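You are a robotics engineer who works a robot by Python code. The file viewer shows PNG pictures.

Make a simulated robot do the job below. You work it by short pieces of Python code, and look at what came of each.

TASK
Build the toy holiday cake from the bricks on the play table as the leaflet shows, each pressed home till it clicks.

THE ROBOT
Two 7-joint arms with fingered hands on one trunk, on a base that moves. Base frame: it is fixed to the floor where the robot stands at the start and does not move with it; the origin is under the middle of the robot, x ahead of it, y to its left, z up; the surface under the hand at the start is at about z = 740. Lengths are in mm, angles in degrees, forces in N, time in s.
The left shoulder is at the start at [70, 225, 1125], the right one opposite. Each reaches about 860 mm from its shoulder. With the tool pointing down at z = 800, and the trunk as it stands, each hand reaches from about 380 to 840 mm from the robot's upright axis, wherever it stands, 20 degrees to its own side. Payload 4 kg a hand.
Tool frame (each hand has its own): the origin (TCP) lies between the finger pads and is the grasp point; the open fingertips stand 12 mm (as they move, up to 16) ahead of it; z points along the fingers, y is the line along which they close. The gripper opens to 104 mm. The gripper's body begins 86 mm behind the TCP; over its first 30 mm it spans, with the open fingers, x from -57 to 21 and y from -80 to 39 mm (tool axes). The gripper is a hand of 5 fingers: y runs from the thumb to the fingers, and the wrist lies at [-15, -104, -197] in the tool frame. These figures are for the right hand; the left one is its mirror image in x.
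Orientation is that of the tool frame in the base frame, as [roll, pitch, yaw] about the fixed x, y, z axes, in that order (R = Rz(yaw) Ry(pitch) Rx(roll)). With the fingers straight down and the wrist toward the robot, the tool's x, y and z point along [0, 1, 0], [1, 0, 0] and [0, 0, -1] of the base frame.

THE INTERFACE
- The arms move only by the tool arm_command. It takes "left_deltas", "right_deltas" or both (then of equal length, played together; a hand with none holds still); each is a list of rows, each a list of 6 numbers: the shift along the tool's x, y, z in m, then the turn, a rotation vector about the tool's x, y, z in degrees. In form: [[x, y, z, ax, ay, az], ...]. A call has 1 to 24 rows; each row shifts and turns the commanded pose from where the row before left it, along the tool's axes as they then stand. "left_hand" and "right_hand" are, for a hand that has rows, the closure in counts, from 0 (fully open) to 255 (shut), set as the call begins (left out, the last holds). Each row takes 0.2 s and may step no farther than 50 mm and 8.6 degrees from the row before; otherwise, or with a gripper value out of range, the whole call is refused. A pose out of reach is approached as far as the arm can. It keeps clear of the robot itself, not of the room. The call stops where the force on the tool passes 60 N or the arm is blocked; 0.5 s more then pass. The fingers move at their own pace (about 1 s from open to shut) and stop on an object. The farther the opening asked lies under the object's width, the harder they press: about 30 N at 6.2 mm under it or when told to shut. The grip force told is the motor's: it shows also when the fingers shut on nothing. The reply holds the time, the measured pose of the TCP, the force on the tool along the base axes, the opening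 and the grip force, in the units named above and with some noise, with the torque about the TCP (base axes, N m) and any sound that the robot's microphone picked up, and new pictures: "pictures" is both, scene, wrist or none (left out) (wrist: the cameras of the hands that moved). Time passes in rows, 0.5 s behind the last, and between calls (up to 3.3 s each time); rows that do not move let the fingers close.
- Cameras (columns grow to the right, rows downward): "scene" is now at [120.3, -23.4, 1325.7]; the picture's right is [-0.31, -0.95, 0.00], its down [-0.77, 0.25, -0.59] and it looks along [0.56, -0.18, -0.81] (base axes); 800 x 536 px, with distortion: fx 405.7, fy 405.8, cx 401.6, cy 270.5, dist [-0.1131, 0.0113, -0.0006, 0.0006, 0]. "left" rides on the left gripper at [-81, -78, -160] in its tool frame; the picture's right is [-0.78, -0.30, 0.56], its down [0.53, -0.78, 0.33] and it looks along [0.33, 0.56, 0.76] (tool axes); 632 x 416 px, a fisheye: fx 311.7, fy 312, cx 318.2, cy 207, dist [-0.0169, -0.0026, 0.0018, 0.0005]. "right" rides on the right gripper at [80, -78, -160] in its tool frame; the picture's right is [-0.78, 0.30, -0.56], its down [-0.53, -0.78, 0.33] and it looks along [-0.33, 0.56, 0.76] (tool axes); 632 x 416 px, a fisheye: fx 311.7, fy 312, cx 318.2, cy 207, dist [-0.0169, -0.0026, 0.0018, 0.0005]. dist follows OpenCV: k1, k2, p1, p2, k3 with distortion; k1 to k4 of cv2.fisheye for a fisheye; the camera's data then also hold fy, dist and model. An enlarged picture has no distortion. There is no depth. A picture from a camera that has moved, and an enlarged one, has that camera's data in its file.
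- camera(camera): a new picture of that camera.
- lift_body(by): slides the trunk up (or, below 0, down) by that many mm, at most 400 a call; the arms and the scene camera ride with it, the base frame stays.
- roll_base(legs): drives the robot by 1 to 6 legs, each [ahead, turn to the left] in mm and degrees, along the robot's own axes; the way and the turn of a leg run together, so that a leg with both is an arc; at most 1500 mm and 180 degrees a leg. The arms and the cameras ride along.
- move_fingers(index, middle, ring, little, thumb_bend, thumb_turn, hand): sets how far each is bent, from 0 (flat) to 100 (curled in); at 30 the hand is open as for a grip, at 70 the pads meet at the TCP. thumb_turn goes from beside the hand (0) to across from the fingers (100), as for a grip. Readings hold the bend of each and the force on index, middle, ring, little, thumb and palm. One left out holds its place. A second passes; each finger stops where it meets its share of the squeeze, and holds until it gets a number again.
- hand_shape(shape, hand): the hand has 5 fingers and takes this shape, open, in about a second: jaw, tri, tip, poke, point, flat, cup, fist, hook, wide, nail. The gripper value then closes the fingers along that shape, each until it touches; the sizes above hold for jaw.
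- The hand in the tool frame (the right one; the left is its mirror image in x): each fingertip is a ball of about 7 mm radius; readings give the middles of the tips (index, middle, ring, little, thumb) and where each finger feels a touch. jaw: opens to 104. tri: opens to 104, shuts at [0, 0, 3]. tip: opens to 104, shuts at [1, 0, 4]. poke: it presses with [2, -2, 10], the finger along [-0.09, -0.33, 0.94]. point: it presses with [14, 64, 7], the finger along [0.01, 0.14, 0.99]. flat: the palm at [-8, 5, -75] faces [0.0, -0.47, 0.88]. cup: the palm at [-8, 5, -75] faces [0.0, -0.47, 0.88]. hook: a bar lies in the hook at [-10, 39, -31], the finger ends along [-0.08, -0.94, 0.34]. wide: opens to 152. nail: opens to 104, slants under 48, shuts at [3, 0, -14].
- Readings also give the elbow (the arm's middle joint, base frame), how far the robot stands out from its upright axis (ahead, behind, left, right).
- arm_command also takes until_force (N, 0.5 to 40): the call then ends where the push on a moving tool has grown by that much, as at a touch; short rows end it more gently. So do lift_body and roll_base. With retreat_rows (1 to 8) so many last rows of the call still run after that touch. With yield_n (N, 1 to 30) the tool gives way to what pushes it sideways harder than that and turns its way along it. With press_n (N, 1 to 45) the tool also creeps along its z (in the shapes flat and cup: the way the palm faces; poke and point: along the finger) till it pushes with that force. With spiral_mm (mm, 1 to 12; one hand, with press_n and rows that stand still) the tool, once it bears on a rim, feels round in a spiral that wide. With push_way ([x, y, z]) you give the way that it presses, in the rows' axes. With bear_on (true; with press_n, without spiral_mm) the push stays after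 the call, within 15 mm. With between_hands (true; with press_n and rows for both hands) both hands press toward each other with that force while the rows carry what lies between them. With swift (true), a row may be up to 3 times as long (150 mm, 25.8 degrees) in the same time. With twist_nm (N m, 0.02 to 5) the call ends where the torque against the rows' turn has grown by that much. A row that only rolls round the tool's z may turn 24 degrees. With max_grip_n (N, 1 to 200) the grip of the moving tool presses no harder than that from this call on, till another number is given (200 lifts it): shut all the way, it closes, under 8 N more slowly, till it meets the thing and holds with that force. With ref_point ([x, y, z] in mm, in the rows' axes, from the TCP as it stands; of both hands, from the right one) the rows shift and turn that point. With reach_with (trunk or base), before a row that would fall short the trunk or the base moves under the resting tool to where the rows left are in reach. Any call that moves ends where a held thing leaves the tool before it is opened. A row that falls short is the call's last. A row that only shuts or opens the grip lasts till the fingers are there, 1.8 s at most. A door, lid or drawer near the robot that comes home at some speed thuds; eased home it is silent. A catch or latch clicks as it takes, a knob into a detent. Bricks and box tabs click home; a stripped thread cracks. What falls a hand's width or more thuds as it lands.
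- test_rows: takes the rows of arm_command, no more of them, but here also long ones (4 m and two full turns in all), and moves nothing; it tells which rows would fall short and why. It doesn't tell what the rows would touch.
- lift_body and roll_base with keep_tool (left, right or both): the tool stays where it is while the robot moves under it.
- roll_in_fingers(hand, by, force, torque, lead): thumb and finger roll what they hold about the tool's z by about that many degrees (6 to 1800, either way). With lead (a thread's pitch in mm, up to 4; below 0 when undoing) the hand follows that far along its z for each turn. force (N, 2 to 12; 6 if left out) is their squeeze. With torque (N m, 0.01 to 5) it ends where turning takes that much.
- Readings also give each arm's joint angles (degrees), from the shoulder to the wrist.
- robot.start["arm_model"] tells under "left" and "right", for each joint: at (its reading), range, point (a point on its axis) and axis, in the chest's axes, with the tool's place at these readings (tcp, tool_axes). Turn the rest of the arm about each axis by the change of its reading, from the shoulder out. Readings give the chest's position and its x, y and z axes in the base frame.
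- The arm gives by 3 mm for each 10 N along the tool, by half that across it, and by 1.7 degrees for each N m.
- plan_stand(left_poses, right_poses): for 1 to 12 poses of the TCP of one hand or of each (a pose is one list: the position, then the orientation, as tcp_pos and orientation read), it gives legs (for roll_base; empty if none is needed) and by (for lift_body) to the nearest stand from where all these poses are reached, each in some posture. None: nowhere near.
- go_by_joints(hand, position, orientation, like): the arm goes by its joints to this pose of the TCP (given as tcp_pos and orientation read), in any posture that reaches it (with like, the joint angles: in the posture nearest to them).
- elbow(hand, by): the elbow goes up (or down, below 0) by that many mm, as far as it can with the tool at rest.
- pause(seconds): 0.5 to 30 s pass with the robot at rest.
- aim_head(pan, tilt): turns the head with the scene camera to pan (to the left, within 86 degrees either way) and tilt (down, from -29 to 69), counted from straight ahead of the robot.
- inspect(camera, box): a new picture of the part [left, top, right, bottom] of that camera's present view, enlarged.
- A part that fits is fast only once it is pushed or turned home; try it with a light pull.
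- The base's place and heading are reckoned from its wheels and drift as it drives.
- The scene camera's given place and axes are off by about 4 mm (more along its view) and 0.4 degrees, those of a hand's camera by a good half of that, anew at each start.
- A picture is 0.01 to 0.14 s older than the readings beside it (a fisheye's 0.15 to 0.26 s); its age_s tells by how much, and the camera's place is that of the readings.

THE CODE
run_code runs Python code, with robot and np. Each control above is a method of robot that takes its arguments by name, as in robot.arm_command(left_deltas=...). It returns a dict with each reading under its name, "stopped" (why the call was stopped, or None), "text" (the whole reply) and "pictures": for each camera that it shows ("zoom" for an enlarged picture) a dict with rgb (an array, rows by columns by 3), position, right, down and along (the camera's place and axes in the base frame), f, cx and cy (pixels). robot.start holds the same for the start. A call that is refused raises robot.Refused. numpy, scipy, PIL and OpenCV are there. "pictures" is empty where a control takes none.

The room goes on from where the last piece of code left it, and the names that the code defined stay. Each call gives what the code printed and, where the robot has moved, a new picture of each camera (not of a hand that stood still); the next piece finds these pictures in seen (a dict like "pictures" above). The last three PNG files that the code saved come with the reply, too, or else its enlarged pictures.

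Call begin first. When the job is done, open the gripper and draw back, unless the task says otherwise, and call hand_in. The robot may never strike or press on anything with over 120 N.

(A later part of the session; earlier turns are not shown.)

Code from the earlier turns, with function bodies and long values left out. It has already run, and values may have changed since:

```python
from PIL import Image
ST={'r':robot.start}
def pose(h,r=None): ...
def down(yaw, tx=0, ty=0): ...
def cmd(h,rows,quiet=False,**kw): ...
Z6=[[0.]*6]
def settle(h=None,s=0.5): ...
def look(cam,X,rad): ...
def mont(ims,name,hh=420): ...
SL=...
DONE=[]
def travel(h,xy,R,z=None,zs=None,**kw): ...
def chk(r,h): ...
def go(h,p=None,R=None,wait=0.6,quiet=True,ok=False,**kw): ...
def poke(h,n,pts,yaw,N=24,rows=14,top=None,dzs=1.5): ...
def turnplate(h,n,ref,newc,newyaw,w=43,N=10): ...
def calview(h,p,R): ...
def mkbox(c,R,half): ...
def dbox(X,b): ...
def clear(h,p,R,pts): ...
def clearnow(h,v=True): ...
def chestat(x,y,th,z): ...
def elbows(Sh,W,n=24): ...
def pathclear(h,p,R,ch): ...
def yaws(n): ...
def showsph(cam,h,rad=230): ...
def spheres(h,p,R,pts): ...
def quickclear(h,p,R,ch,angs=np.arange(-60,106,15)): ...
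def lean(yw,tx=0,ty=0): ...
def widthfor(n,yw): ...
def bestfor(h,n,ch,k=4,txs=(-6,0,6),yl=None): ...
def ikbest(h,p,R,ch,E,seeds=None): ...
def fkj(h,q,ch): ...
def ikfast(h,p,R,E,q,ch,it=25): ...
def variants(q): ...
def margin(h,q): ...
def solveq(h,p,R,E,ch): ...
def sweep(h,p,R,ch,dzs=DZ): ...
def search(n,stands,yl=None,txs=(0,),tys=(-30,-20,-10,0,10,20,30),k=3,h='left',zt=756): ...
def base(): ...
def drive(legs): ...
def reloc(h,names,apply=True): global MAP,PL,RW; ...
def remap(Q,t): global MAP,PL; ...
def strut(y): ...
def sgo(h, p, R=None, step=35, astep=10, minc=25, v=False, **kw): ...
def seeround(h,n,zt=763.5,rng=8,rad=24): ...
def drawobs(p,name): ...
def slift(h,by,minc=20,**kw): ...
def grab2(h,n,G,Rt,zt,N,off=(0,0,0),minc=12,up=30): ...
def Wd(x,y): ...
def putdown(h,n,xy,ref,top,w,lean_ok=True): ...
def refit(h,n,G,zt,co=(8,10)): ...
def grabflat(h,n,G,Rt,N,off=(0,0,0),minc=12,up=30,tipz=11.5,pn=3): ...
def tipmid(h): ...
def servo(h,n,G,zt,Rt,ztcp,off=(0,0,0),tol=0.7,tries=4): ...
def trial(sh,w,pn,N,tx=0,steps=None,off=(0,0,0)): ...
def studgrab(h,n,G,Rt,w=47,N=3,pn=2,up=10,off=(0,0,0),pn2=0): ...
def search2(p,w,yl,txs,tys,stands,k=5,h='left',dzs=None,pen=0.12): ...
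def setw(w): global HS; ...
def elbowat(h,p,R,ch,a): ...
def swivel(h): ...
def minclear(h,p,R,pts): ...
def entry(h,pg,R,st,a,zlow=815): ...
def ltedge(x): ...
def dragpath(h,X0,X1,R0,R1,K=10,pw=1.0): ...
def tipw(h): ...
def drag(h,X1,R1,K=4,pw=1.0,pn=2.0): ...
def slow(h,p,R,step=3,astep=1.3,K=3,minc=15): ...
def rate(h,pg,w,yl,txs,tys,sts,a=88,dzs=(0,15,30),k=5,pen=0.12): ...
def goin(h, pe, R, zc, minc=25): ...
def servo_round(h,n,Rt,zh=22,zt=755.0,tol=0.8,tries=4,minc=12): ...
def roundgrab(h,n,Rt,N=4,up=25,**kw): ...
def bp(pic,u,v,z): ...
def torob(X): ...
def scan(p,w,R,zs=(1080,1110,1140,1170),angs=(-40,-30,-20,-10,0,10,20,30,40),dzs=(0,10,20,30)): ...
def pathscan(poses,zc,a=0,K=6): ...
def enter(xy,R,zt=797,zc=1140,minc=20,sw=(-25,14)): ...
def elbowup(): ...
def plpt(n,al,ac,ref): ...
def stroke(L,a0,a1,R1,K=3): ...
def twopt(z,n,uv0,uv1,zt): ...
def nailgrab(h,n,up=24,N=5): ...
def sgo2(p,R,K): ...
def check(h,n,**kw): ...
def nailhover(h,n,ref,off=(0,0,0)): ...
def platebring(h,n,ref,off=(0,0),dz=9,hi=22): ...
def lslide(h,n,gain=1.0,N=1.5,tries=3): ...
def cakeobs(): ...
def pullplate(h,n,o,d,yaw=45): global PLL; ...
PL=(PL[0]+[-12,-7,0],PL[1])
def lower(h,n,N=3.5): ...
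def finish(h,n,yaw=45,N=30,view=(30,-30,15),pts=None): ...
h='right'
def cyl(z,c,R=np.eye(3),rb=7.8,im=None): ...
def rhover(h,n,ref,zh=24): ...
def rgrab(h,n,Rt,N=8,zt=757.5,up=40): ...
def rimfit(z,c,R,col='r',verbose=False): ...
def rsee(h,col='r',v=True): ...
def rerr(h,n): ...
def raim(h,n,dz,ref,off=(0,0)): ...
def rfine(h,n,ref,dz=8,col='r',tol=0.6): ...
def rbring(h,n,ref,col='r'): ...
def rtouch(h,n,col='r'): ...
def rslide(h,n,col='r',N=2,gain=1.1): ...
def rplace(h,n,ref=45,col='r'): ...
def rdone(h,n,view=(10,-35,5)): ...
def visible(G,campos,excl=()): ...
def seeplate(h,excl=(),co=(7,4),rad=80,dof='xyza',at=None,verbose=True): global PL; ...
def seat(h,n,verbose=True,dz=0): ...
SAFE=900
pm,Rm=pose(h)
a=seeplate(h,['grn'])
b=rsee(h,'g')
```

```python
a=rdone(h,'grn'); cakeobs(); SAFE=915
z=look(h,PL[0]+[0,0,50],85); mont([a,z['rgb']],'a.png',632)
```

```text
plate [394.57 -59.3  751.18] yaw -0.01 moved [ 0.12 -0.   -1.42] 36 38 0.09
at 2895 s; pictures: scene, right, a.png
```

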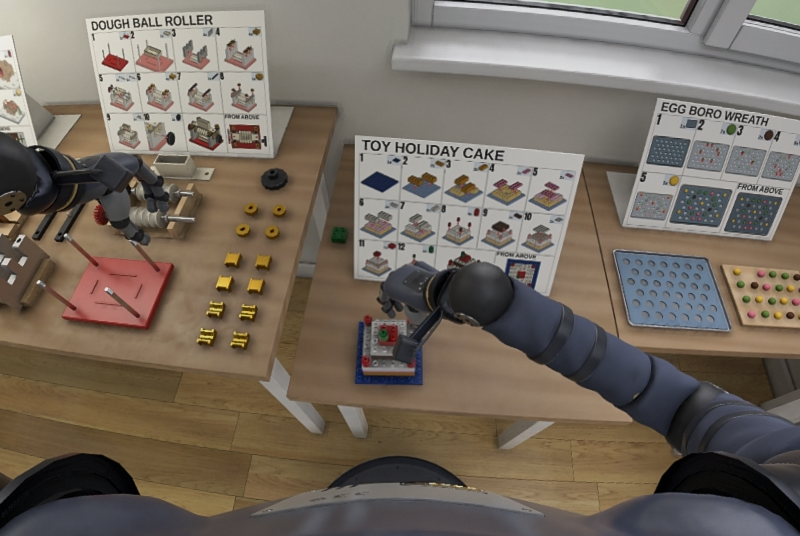

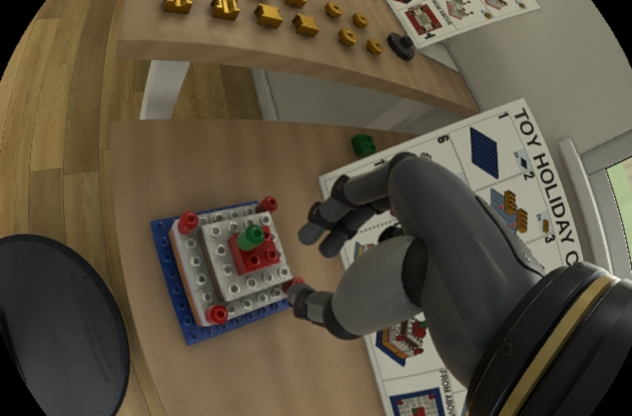

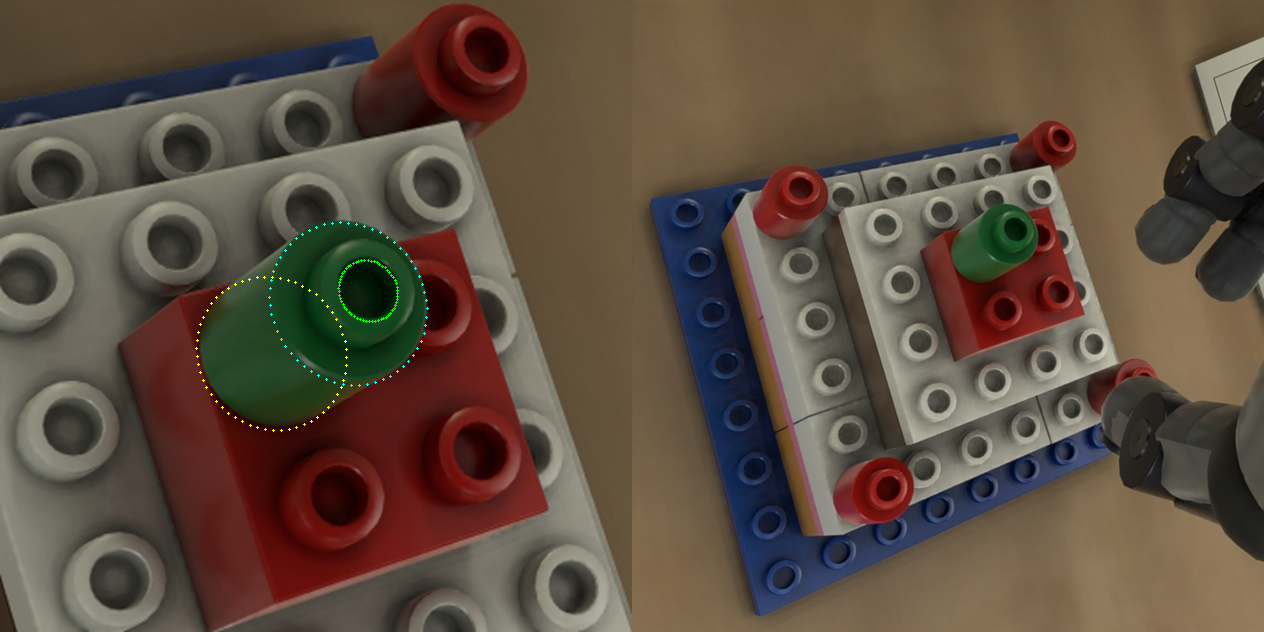

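```python
travel(h,[400,-210],down(75),815); clearnow(h)
z=look(h,PL[0]+[0,0,45],80); Image.fromarray(z['rgb']).save('a.png')
z=robot.inspect(camera='scene',box=[340,300,440,395]); Image.fromarray(z['pictures']['zoom']['rgb']).save('b.png')
```

```text
clear [('cake', 53, 3), ('board', 132, 11), ('stR', 156, 16)] q [23.4, 46.7, -57.6, 103.3, 66.5, -46.5, -36.5] elbow [174.9, -530.3, 1087.3]
at 2899 s; pictures: scene, right, a.png, b.png
```

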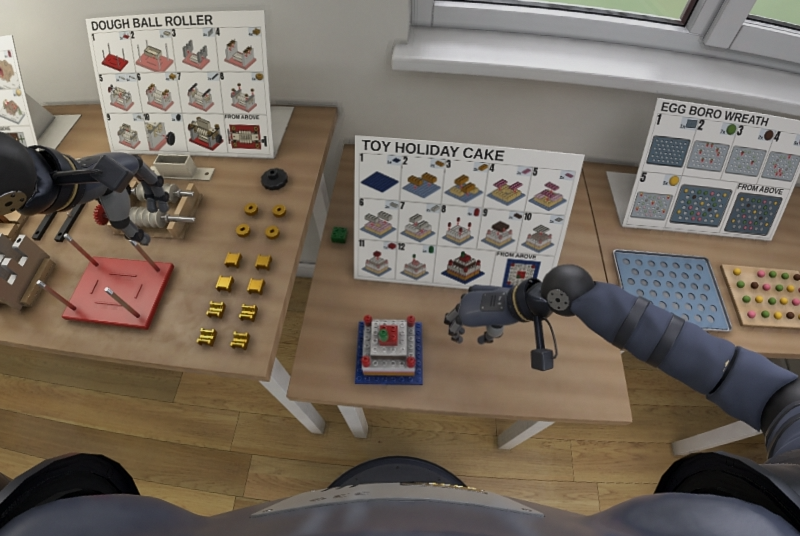

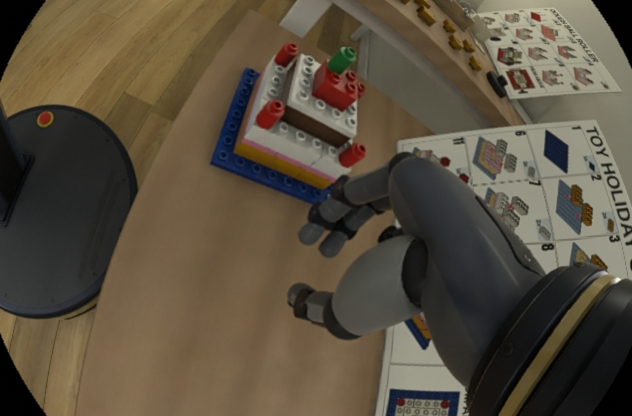

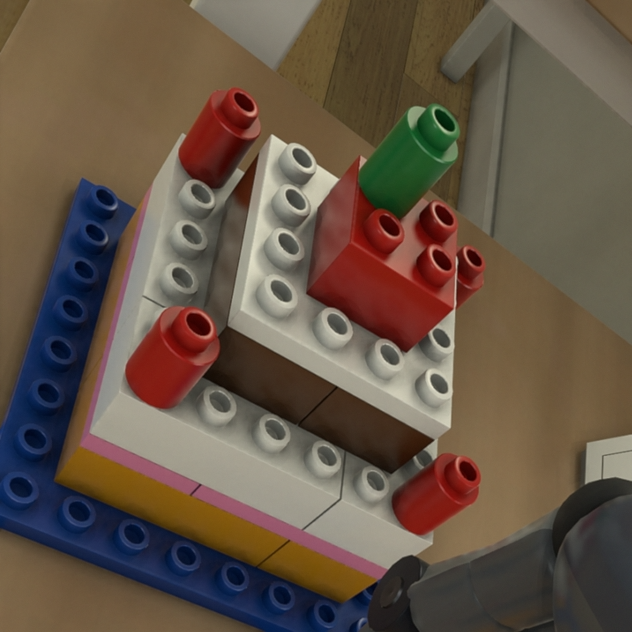

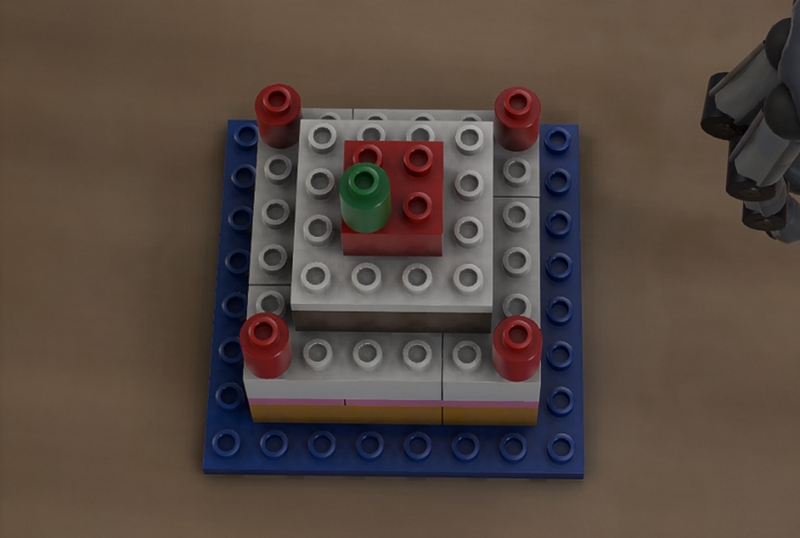

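```python
pm,Rm=pose(h); go(h,[pm[0],pm[1]-20,SAFE+10],Rm,step=15,wait=0); go(h,[380,-400,1000],down(20),step=20); r=cmd(h,Z6*4,grip=0); clearnow(h)
for k,bx in enumerate([[352,140,482,222],[455,145,590,230],[350,190,575,300]]):
    z=robot.inspect(camera='scene',box=bx); Image.fromarray(z['pictures']['zoom']['rgb']).save('l%d.png'%k)
print({n:SL[n] for n in DONE}); print(ST['r']['left_opening'] if 'left_opening' in ST['r'] else [k for k in ST['r'] if 'left' in k])
```

```text
r t=2910.0 p=[380.4, -399.7, 1000.1] F=[0.0, -0.3, 0.4] w=97.5 gf=0.0 ff=[0.1, 0.0, 0.0, 0.0, 0.1, 0.0] {'right_mean force': [-0.16, 0.01, 0.06], 'stops so far': 4}
clear [('stR', 207, 0), ('board', 219, 0), ('cake', 308, 0)] q [13.2, 98.8, -42.3, 135.6, 46.0, -33.4, 46.1] elbow [84.9, -633.4, 1339.9]
{'oC': (2, 4, 4, 2, 19.2), 'oA': (0, 0, 4, 2, 19.2), 'oB': (4, 0, 2, 4, 19.2), 'oD': (0, 2, 2, 4, 19.2), 'pL': (0, 0, 2, 4, 25.6), 'pR': (4, 2, 2, 4, 25.6), 'pF': (2, 0, 4, 2, 25.6), 'pK': (0, 4, 4, 2, 25.6), 'wA': (0, 0, 4, 2, 44.8), 'wC': (2, 4, 4, 2, 44.8), 'wD': (0, 2, 2, 4, 44.8), 'wB': (4, 0, 2, 4, 44.8), 'r05': (0, 5, 1, 1, 63.99999999999999), 'r55': (5, 5, 1, 1, 63.99999999999999), 'r00': (0, 0, 1, 1, 63.99999999999999), 'r50': (5, 0, 1, 1, 63.99999999999999), 'bF': (1, 1, 4, 2, 63.99999999999999), 'bK': (1, 3, 4, 2, 63.99999999999999), 'top': (1, 1, 4, 4, 70.39999999999999), 'red': (2, 2, 2, 2, 89.6), 'grn': (2, 2, 1, 1, 108.8)}
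['left_tcp_pos', 'left_orientation', 'left_wrist_force', 'left_mean force', 'left_ft_torque', 'left_grip_width', 'left_grip_force', 'left_shape', 'left_bend', 'left_finger forces', 'left_fingertips', 'left_joint angles', 'left_elbow', 'trunk travel left (down, up)']
at 2911 s; pictures: scene, right, l0.png, l1.png, l2.png
```

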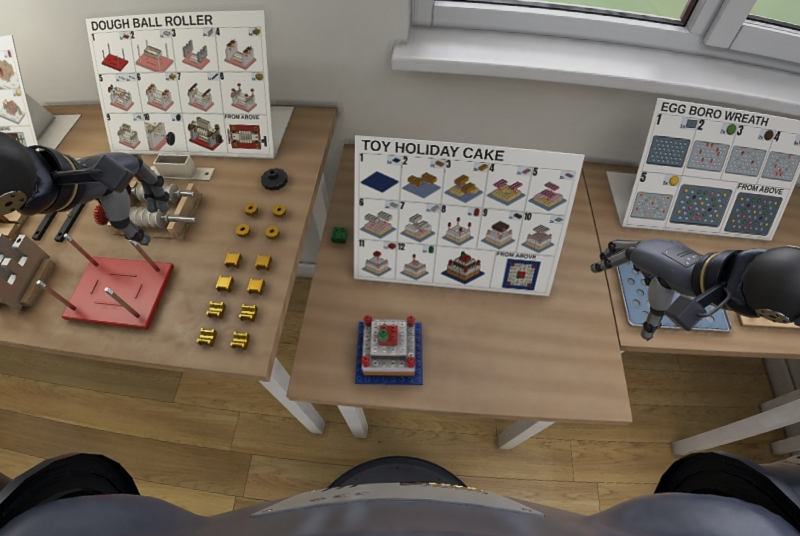

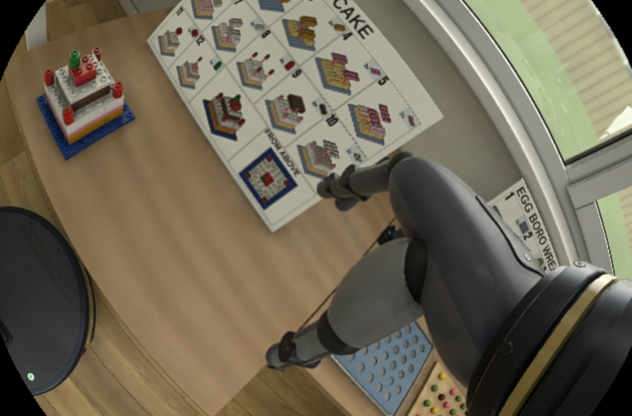

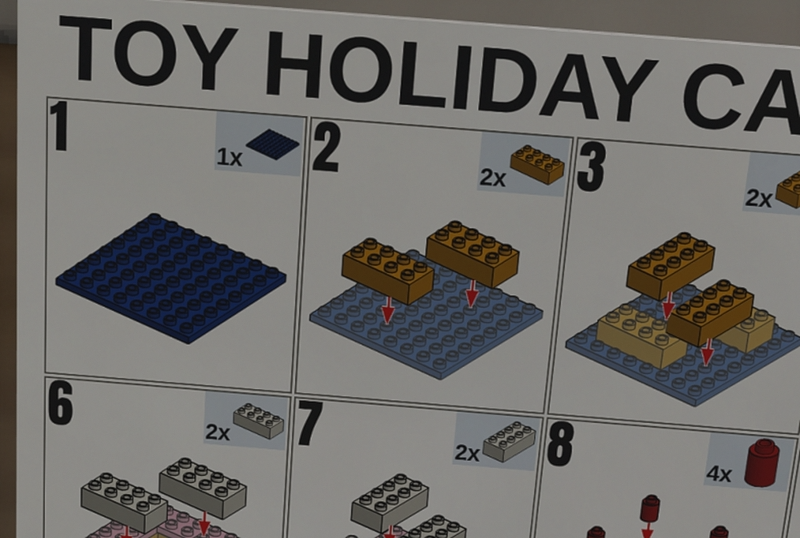

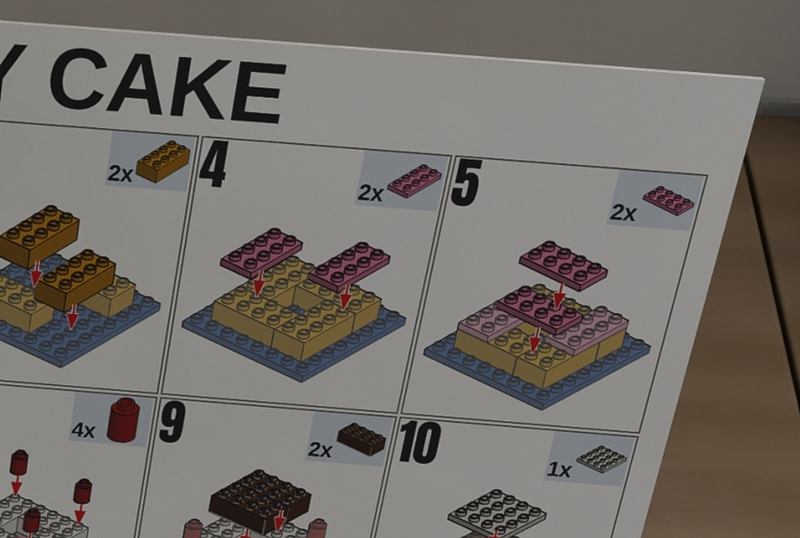

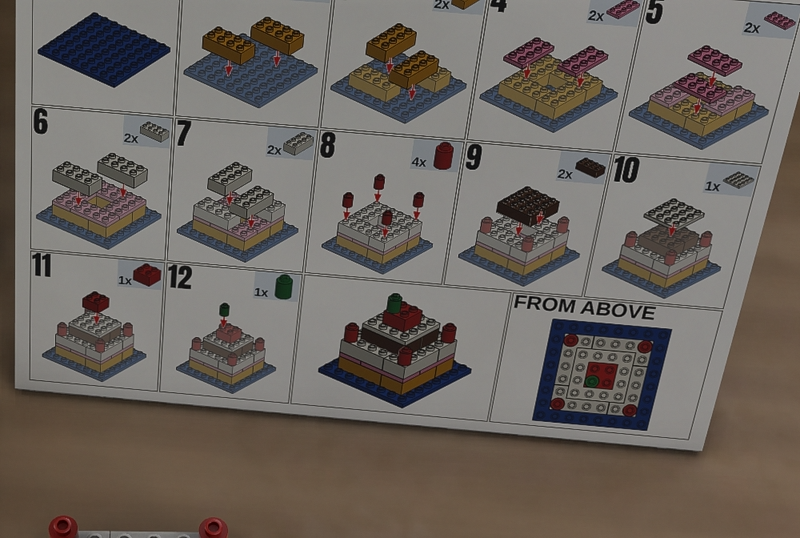

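```python
r=cmd('left',Z6*4,grip=0); r=robot.pause(seconds=3)
print({k:r[k] for k in r if 'grip_width' in k or 'tcp_pos' in k or 'mean force' in k}, r.get('heard'))
z=robot.inspect(camera='scene',box=[335,300,445,395]); Image.fromarray(z['pictures']['zoom']['rgb']).save('b.png')
Image.fromarray(robot.start['pictures']['scene']['rgb']).save('start.png')
```

```text
l t=2914.1 p=[438.6, 257.2, 1091.4] F=[0.0, 0.3, 1.5] w=103.3 gf=0.0 ff=[0.0, 0.0, 0.0, 0.0, 0.0, 0.1] {'left_mean force': [-0.01, 0.11, -0.13], 'stops so far': 4}
{'left_tcp_pos': [438.6, 257.2, 1091.4], 'left_mean force': [0.13, 0.08, 0.01], 'left_grip_width': 103.3, 'right_tcp_pos': [380.4, -399.7, 1000.1], 'right_mean force': [-0.09, 0.13, 0.09], 'right_grip_width': 97.5} None
at 2917 s; pictures: scene, left, b.png, start.png
```

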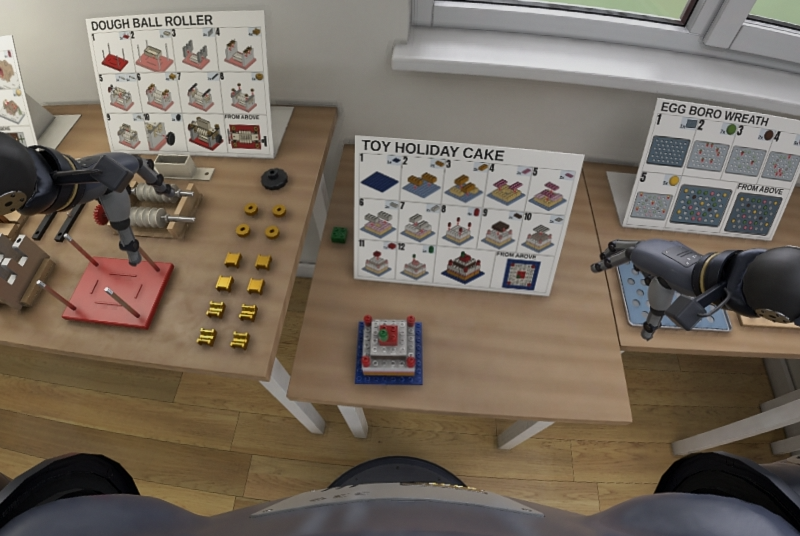

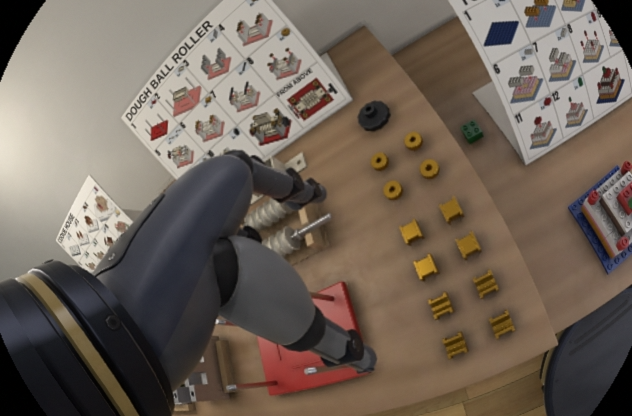

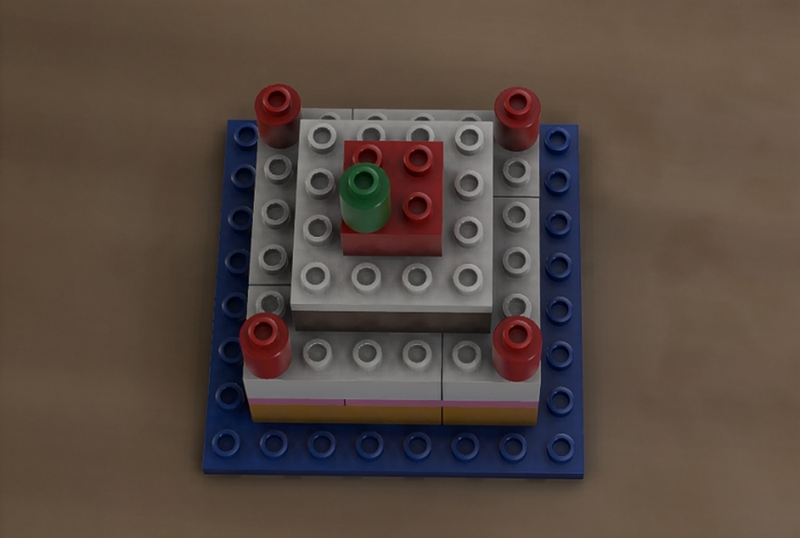

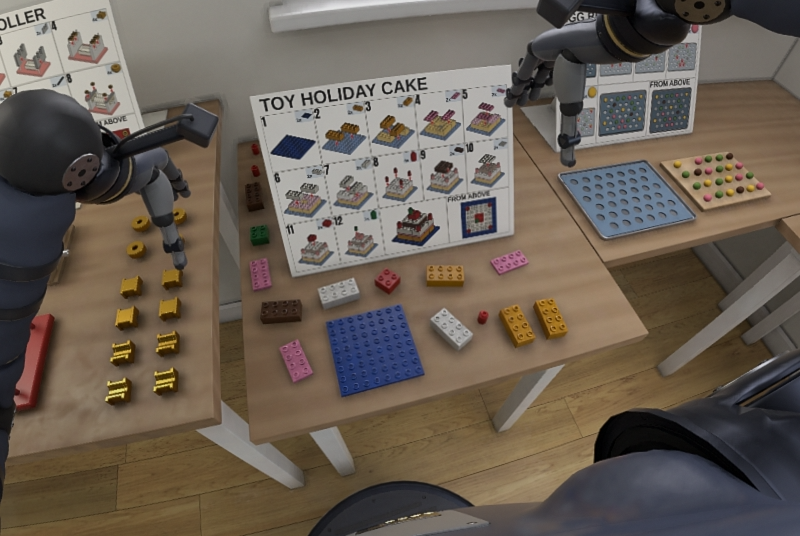

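Request:
hand_in()

```text
Handed in.
```

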